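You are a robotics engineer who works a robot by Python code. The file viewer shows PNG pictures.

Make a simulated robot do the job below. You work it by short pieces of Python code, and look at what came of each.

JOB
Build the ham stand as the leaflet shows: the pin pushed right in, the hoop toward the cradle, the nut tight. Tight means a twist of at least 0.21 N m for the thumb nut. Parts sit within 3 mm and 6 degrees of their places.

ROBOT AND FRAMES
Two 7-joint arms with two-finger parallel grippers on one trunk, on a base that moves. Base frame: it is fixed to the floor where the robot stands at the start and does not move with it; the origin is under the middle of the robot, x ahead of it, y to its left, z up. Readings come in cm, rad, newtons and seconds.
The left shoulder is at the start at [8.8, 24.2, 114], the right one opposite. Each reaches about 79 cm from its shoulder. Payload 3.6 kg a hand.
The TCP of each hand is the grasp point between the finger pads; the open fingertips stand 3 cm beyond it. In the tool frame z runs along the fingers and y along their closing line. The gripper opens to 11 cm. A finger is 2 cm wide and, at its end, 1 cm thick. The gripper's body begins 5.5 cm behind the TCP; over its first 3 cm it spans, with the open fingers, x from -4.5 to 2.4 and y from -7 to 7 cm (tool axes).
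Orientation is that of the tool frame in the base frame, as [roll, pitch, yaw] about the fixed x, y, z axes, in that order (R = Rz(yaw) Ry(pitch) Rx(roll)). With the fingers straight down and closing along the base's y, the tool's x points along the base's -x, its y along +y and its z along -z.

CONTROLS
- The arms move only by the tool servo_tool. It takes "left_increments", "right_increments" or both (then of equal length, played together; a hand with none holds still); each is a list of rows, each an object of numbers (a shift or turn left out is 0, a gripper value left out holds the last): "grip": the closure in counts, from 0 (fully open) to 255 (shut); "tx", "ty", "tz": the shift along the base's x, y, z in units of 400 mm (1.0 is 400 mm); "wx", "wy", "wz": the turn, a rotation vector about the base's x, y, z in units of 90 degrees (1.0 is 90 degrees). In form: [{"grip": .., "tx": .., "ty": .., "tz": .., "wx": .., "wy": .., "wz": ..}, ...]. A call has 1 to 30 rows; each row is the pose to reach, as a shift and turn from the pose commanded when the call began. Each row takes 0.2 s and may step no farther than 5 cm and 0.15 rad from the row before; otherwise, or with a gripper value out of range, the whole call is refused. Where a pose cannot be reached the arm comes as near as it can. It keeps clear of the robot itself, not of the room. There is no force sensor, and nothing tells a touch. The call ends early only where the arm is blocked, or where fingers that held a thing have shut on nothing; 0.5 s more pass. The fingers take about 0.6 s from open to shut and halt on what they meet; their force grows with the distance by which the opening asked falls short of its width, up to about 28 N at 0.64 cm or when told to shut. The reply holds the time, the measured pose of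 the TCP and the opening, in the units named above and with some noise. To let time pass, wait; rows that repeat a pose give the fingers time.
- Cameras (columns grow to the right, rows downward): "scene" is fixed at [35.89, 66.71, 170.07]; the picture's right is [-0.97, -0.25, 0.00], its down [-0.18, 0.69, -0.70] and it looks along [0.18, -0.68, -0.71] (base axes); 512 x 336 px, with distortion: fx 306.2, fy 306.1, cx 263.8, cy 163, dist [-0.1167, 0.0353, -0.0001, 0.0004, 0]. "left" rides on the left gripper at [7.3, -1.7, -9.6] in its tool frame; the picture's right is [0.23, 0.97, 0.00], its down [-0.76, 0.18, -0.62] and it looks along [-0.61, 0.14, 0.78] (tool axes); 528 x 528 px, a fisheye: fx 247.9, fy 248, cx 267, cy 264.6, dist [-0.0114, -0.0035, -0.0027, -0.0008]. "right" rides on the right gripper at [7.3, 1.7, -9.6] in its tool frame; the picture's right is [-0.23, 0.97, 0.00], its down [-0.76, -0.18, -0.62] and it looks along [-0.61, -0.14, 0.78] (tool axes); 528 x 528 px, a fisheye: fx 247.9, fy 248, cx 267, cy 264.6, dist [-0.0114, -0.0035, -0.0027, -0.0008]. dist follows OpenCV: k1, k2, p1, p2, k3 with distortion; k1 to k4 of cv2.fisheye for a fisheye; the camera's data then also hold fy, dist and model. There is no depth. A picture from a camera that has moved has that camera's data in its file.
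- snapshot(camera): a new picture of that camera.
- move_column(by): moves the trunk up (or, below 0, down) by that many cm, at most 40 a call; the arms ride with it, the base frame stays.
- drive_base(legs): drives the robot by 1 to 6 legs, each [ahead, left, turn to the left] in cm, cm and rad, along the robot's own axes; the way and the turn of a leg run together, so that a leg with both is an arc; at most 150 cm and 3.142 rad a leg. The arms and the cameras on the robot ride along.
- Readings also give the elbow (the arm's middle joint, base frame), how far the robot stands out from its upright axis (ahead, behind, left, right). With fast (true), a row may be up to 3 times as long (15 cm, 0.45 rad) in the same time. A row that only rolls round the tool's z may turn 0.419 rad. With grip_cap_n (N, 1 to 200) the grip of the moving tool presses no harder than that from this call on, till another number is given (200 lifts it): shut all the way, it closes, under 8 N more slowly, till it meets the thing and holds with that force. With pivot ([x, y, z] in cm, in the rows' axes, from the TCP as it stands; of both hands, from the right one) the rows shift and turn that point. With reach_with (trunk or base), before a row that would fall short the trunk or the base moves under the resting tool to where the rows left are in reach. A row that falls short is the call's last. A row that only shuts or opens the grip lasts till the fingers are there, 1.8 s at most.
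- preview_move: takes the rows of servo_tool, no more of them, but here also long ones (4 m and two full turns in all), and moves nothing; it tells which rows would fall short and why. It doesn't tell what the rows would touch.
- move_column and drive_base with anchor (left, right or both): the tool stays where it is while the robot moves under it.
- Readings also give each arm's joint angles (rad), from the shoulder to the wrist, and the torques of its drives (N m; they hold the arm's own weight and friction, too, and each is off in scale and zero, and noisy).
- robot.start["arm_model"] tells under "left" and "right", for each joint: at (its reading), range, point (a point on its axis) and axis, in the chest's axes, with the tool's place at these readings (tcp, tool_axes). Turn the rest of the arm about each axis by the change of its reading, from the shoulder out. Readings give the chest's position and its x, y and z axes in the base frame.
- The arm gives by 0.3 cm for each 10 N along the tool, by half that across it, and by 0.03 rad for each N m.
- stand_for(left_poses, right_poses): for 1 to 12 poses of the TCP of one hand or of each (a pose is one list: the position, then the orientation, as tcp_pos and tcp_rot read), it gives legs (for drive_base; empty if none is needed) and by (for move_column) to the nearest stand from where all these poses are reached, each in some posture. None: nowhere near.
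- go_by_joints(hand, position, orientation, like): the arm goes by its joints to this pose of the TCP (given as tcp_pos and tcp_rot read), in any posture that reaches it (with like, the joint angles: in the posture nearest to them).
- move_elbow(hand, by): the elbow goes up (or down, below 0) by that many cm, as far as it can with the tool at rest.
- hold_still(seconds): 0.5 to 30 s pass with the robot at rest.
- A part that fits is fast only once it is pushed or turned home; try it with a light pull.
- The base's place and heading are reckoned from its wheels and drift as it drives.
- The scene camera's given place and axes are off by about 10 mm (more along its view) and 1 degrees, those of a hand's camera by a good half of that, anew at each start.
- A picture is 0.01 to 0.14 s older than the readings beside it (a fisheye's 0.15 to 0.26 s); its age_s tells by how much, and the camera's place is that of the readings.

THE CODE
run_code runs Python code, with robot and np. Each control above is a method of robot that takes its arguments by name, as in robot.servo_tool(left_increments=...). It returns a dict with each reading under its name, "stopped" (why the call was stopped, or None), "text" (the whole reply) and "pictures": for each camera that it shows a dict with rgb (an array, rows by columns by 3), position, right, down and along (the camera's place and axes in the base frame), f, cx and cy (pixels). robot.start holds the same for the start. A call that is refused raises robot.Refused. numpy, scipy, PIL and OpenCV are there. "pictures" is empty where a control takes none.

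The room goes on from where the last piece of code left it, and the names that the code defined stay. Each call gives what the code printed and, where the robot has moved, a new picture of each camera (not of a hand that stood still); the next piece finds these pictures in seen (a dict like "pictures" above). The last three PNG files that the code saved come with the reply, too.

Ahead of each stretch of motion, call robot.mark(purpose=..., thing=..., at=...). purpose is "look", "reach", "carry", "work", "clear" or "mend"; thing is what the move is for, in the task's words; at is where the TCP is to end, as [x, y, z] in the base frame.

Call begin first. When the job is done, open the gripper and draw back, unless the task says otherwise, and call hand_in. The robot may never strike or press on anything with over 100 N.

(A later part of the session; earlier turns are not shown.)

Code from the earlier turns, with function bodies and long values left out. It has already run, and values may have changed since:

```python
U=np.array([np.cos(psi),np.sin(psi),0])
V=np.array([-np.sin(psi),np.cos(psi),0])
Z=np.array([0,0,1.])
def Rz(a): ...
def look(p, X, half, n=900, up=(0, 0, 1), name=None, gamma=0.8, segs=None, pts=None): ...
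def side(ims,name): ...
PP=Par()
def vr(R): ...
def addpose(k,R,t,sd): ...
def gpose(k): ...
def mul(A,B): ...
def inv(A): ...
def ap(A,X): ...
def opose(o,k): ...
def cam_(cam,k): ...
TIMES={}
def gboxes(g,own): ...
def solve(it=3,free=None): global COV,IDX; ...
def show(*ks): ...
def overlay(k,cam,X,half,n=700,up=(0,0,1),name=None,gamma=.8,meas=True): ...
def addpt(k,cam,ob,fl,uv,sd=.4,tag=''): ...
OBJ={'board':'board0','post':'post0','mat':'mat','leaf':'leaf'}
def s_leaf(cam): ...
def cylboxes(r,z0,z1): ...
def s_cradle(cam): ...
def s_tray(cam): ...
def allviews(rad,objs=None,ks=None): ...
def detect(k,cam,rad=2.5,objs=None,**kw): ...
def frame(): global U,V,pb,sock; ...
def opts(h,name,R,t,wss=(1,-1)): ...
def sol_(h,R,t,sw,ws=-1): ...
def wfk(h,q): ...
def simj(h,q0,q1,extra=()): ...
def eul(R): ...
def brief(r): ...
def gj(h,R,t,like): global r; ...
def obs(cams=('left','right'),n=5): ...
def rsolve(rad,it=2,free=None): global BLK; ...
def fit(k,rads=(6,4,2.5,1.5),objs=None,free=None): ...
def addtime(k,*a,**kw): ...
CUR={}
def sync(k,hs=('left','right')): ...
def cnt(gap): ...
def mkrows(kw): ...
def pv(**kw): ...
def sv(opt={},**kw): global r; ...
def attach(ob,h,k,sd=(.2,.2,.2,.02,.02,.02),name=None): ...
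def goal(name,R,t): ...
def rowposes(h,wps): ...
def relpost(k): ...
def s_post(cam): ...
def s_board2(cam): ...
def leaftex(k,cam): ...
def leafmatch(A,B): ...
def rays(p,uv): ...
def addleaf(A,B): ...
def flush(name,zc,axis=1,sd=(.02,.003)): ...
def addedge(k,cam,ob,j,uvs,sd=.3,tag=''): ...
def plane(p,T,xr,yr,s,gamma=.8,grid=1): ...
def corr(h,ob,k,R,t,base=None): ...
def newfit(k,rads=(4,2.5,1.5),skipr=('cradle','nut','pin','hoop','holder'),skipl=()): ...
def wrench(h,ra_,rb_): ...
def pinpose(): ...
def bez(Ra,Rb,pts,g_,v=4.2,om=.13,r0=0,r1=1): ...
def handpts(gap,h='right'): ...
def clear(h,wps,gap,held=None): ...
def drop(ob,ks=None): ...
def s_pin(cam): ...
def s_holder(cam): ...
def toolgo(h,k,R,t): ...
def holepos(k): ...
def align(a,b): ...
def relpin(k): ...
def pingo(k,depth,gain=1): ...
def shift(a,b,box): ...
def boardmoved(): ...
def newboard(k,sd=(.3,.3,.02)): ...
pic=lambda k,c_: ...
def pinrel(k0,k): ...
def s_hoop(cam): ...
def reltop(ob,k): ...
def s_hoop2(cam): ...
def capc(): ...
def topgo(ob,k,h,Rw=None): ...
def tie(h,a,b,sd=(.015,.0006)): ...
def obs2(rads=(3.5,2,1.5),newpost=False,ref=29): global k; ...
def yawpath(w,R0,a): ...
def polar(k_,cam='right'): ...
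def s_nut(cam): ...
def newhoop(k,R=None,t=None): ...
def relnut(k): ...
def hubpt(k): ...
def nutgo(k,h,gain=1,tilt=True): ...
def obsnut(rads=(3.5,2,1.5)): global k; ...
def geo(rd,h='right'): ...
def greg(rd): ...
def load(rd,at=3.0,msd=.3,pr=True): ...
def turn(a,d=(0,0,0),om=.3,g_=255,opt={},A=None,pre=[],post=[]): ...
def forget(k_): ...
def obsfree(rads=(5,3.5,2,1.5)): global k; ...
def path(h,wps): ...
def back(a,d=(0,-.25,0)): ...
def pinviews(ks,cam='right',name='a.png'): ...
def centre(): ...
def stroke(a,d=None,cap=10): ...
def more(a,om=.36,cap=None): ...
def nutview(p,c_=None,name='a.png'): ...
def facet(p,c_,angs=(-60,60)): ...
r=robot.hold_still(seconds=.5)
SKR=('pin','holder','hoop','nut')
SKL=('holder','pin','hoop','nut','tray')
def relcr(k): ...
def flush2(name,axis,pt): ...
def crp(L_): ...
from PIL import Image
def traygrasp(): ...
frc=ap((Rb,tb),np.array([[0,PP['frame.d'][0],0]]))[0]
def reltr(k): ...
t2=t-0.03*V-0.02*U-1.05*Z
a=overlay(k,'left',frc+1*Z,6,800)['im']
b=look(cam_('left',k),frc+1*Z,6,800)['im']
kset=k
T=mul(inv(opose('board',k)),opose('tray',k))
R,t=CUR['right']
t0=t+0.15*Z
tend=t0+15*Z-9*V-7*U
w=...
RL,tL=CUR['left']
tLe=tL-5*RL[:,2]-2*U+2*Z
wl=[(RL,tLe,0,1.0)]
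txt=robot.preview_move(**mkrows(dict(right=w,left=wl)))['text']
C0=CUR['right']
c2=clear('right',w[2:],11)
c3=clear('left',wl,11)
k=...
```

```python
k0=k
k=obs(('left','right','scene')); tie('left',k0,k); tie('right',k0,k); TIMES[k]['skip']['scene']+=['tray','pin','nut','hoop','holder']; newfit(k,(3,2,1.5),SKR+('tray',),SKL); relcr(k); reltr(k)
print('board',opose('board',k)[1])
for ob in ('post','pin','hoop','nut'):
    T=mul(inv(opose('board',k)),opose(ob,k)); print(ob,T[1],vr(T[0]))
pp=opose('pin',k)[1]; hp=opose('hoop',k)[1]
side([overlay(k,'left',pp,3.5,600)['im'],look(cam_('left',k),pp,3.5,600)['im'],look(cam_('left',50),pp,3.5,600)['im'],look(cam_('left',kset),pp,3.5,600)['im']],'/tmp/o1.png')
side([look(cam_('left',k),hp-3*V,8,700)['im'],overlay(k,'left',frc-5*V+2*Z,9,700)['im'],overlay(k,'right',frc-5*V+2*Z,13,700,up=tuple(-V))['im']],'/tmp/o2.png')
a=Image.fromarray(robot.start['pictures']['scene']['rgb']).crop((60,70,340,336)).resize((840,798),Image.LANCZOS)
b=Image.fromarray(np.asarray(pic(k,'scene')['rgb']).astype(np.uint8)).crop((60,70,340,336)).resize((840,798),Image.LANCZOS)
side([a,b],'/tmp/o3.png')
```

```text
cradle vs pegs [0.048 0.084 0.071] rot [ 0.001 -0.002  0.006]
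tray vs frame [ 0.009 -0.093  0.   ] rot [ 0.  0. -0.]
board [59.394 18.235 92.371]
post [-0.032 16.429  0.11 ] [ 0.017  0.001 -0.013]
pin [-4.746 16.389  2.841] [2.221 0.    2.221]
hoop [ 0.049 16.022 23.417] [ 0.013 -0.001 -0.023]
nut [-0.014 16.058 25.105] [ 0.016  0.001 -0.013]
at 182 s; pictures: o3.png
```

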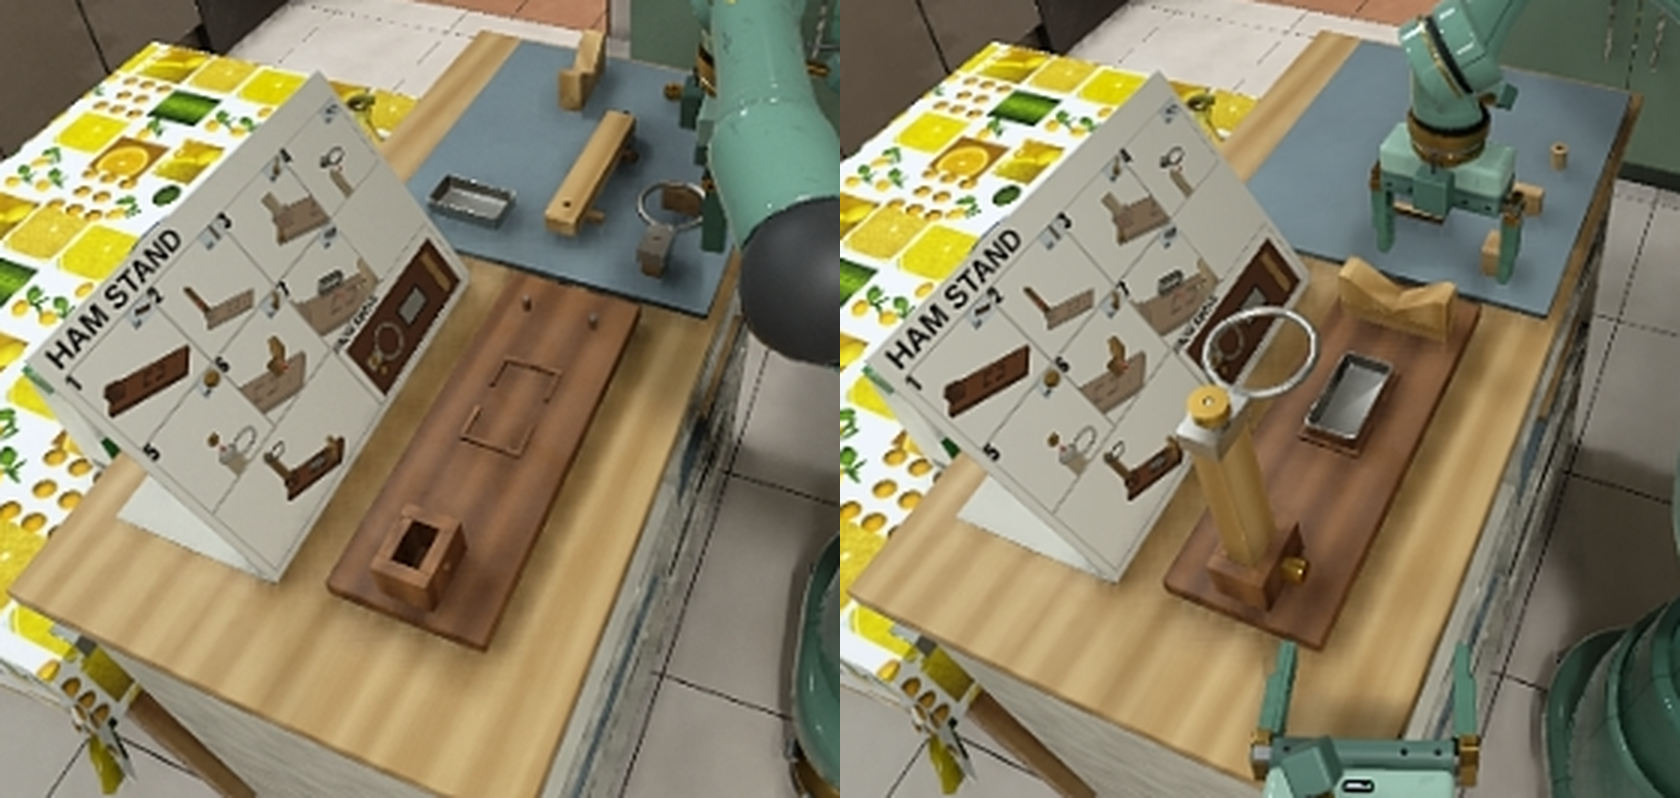

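View /tmp/o1.png

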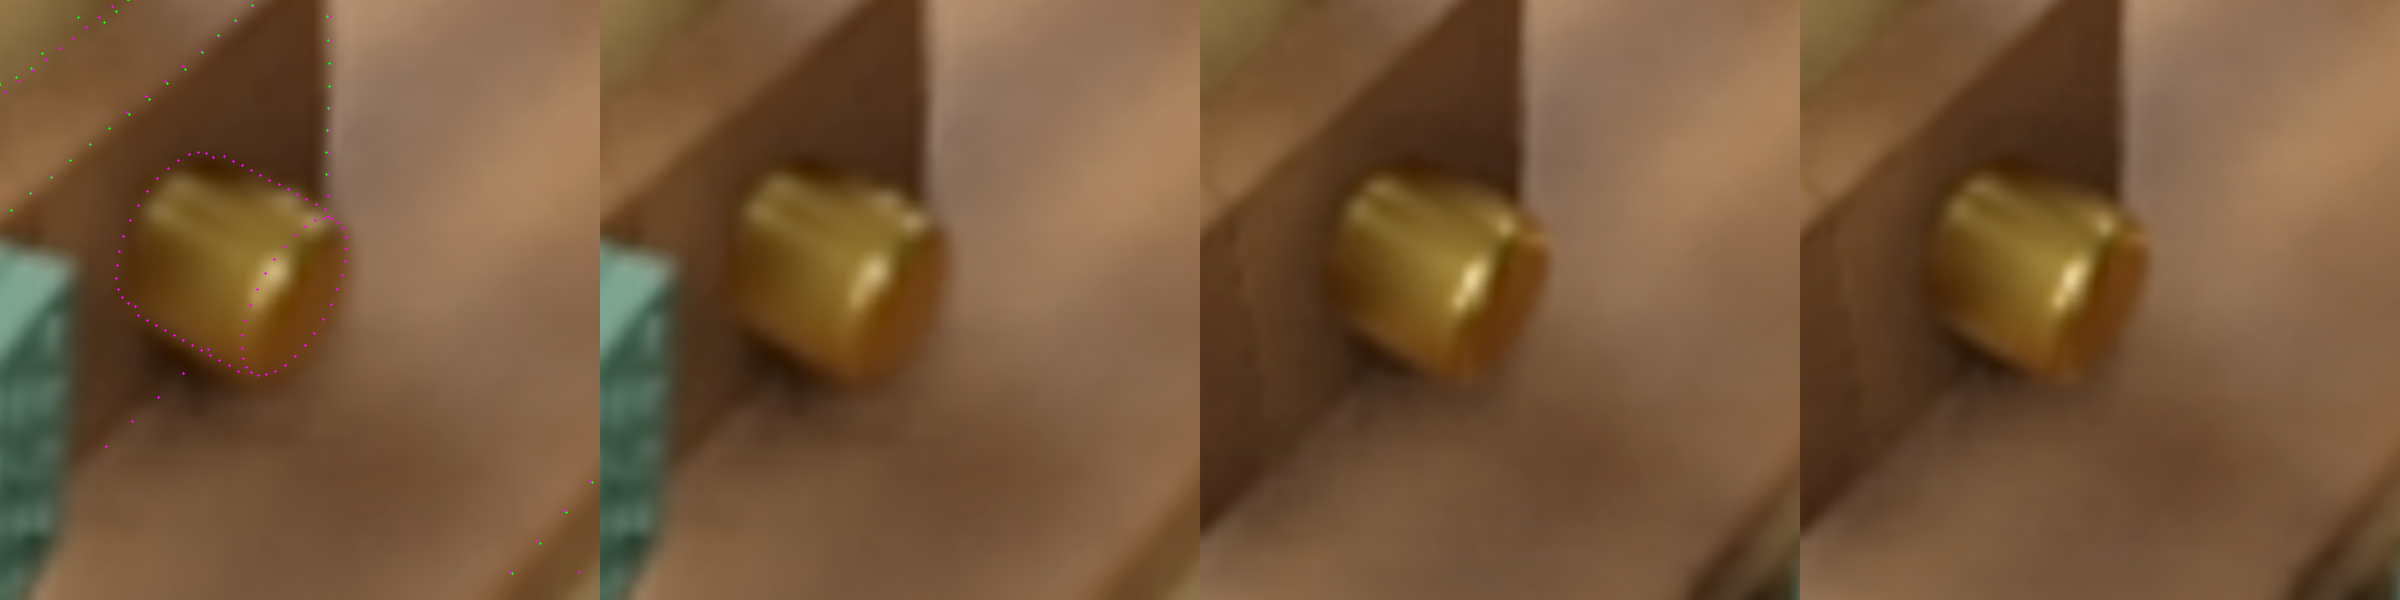

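View /tmp/o2.png

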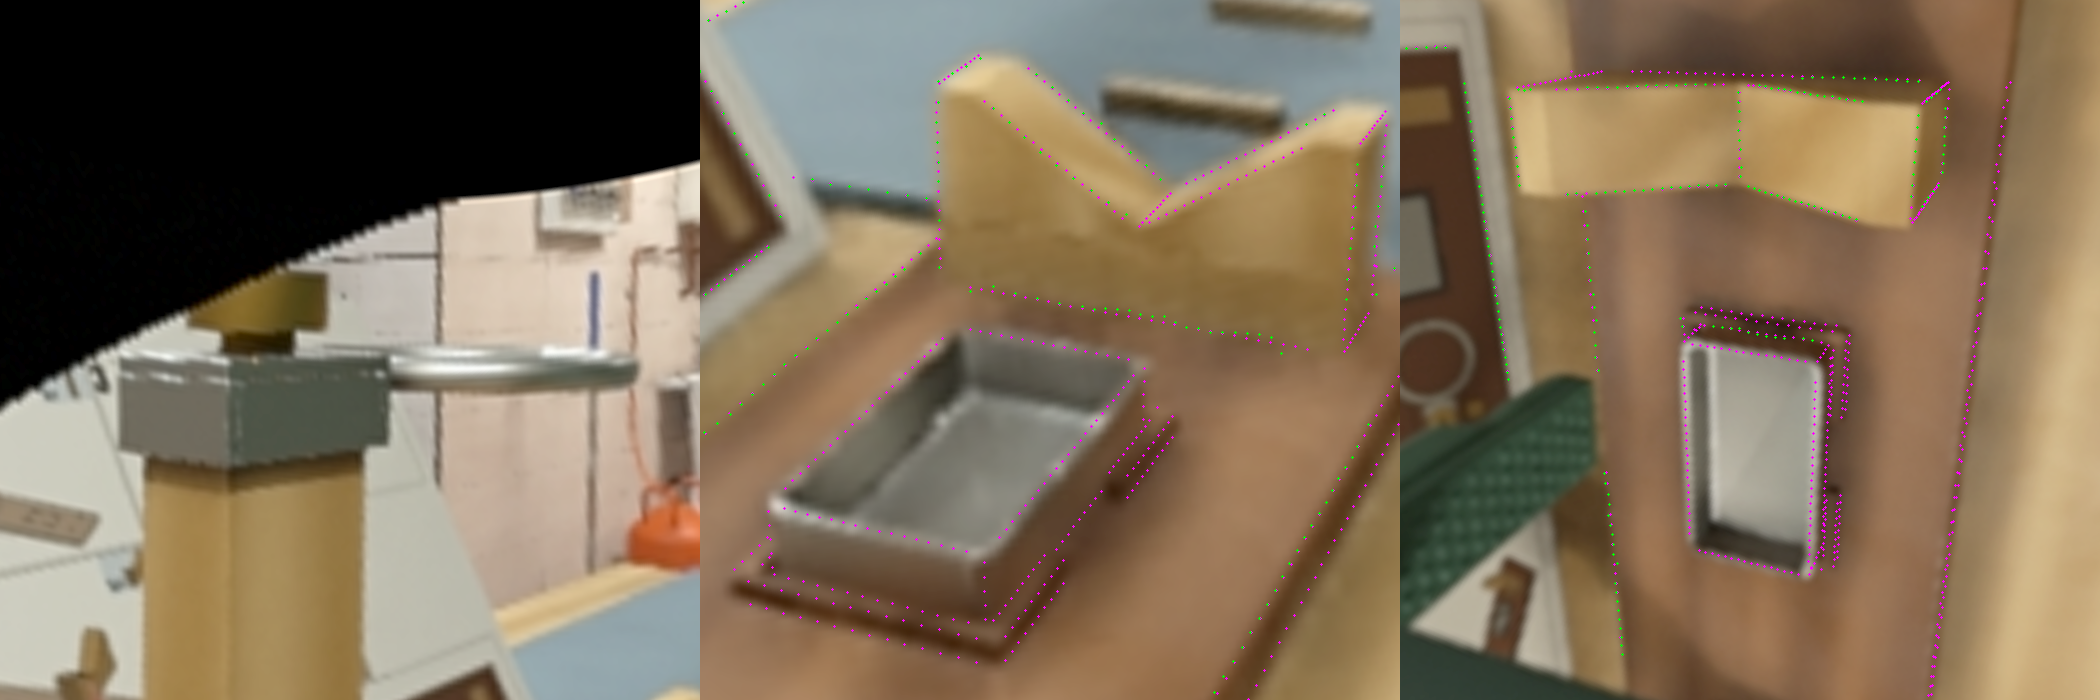

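```python
T=gpose('post.b49'); addpose('post.bF',T[0],T[1],(.1,.1,.1,.03,.03,.03))
for kk in (k0,k): TIMES[kk]['obj']['post']=('board','post.bF')
OBJ['post']=('board','post.bF')
fit(k,(2.5,1.5)); fit(k0,(1.5,))
T=mul(inv(opose('board',k)),opose('post',k)); print('post',T[1],vr(T[0]),'mid',ap(T,np.array([[0,0,11.6],[0,0,23.3]])))
print('old',gpose('post.b49')[1],vr(gpose('post.b49')[0]))
print({n:PP[n] for n in PP if n.startswith(('post','sock','board.d','hoop.d'))})
for n in PP:
    if n.startswith('post.b'): print(n,gpose(n)[1],vr(gpose(n)[0]))
pm=ap(opose('post',k),np.array([[0,0,12]]))[0]
side([overlay(k,'left',pm,15,900)['im'],overlay(k,'scene',pm,15,900)['im']],'/tmp/o1.png')
```

```text
post [-0.029 16.417  0.11 ] [ 0.02   0.005 -0.012] mid [[ 0.026 16.187 11.707]
 [ 0.081 15.954 23.405]]
old [-0.033 16.428  0.11 ] [ 0.016  0.001 -0.013]
{'board.d': array([15.679, 41.636,  1.8  ]), 'sock.d': array([-0.021, 16.386,  2.685,  4.246,  1.332,  1.244,  5.015,  2.84 ,  0.483]), 'post.d': array([ 2.604,  3.963, 22.932,  2.749,  0.414,  0.233,  1.959]), 'post0': array([ 61.601, -11.012,  93.563,   0.   ,   0.   ,  -0.011]), 'hoop.d': array([ 3.315,  4.703,  1.963, -6.917, -0.608,  4.267,  0.3  ,  0.374]), 'post.h': array([-11.521,   0.026,   4.579,   0.003,   0.006,  -0.002]), 'post.c': array([0.119, 0.412, 0.207, 0.344]), 'post.h5': array([-11.534,   0.106,   4.68 ,   0.   ,   0.   ,   0.   ]), 'post.b': array([-0.068, 16.381,  0.085, -0.002, -0.002,  0.007]), 'post.b2': array([ 0.05 , 16.386,  0.096, -0.006, -0.002,  0.011]), 'post.b33': array([ 0.063, 16.396,  0.108,  0.003, -0.001, -0.006]), 'post.b34': array([ 0.051, 16.435,  0.111,  0.011, -0.002, -0.009]), 'post.b35': array([ 0.086, 16.414,  0.111,  0.026, -0.004, -0.002]), 'post.b41': array([ 0.098, 16.419,  0.111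,  0.   ,  0.   ,  0.   ]), 'post.b42': array([ 0.074, 16.402,  0.11 ,  0.   ,  0.   ,  0.   ]), 'post.b43': array([ 0.098, 16.419,  0.111,  0.   ,  0.   ,  0.   ]), 'post.b44': array([ 0.067, 16.413,  0.111, -0.008, -0.   ,  0.002]), 'post.b45': array([ 0.033, 16.406,  0.111,  0.001, -0.   , -0.001]), 'post.b46': array([ 0.024, 16.402,  0.11 ,  0.004, -0.   , -0.001]), 'post.b47': array([ 0.022, 16.398,  0.11 ,  0.005,  0.001,  0.002]), 'post.b48': array([-0.008, 16.403,  0.11 ,  0.001, -0.003, -0.001]), 'post.b49': array([-0.033, 16.428,  0.11 , -0.005,  0.003, -0.021]), 'post.bF': array([-0.029, 16.417,  0.11 ,  0.003,  0.004,  0.001])}
post.b [-0.068 16.381  0.085] [-0.002 -0.002  0.007]
post.b2 [ 0.05  16.386  0.096] [-0.008 -0.003  0.016]
post.b33 [ 0.063 16.396  0.108] [-0.008 -0.003  0.013]
post.b34 [ 0.051 16.435  0.111] [ 0.001 -0.003  0.004]
post.b35 [ 0.086 16.414  0.111] [ 0.026 -0.004  0.002]
post.b41 [ 0.098 16.419  0.111] [ 0.026 -0.003  0.002]
post.b42 [ 0.074 16.402  0.11 ] [0.03  0.001 0.005]
post.b43 [ 0.098 16.419  0.111] [ 0.026 -0.003  0.002]
post.b44 [ 0.067 16.413  0.111] [ 0.018 -0.003  0.004]
post.b45 [ 0.033 16.406  0.111] [ 0.018 -0.003  0.005]
post.b46 [ 0.024 16.402  0.11 ] [ 0.02  -0.003  0.005]
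post.b47 [ 0.022 16.398  0.11 ] [ 0.023 -0.     0.008]
post.b48 [-0.008 16.403  0.11 ] [ 0.023 -0.002  0.008]
post.b49 [-0.033 16.428  0.11 ] [ 0.016  0.001 -0.013]
post.bF [-0.029 16.417  0.11 ] [ 0.02   0.005 -0.012]
at 182 s; pictures: o1.png
```

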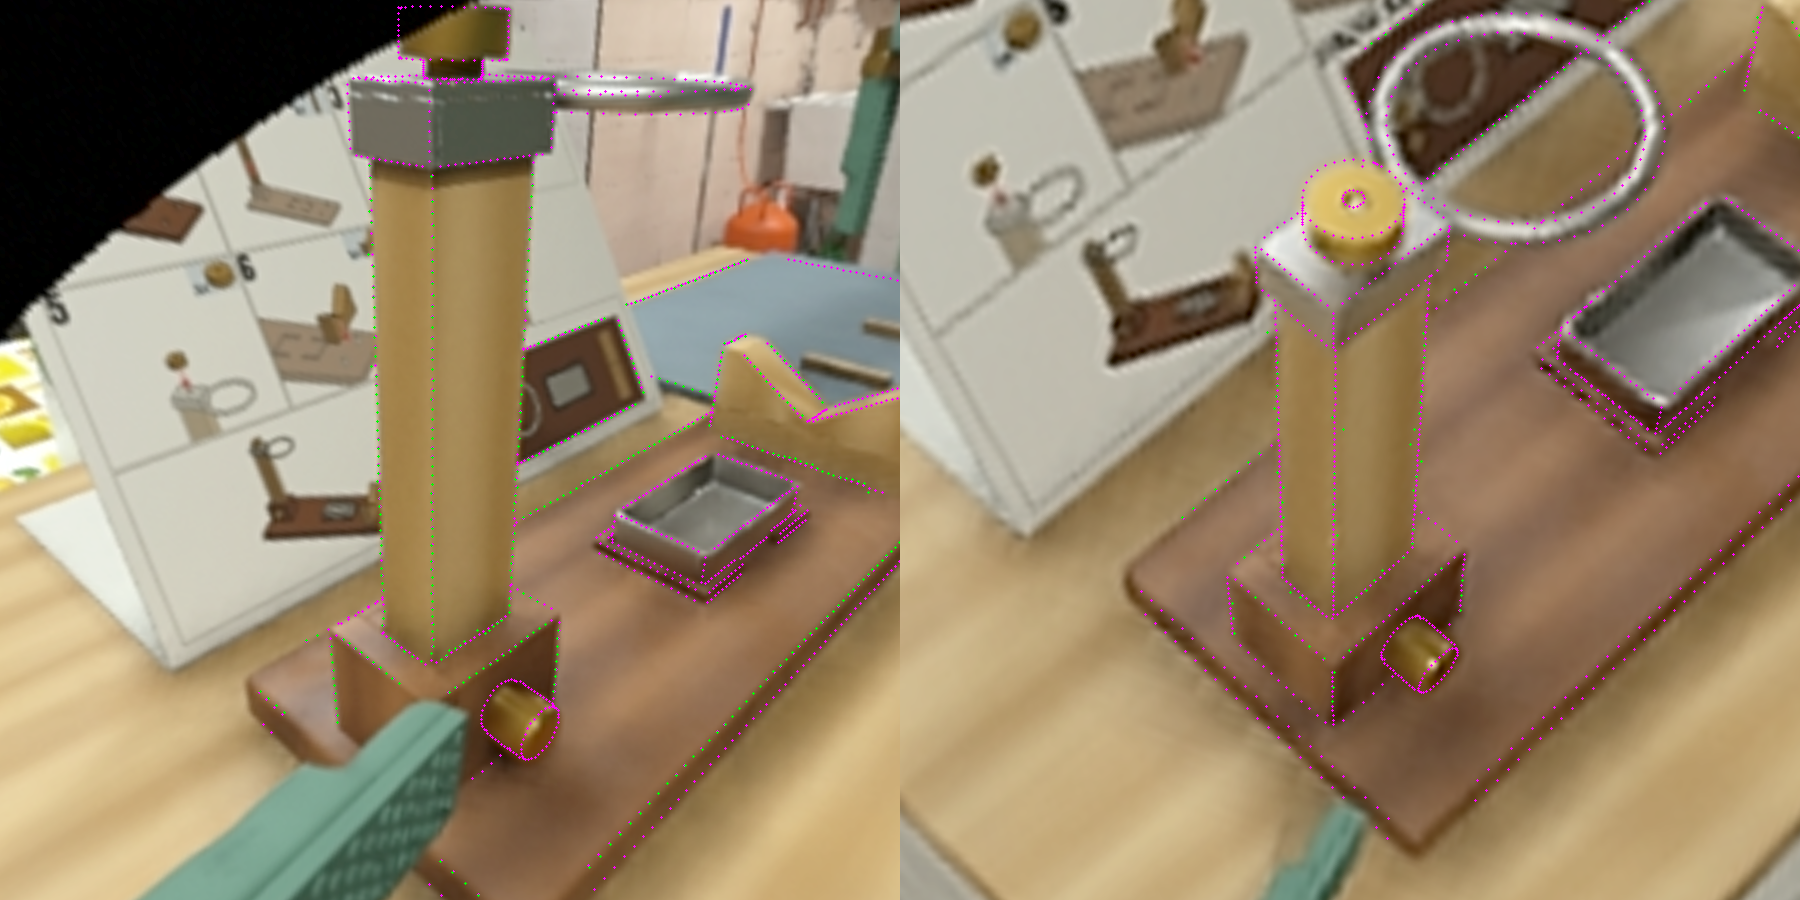

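Request:
hand_in()

```text
Handed in.
```

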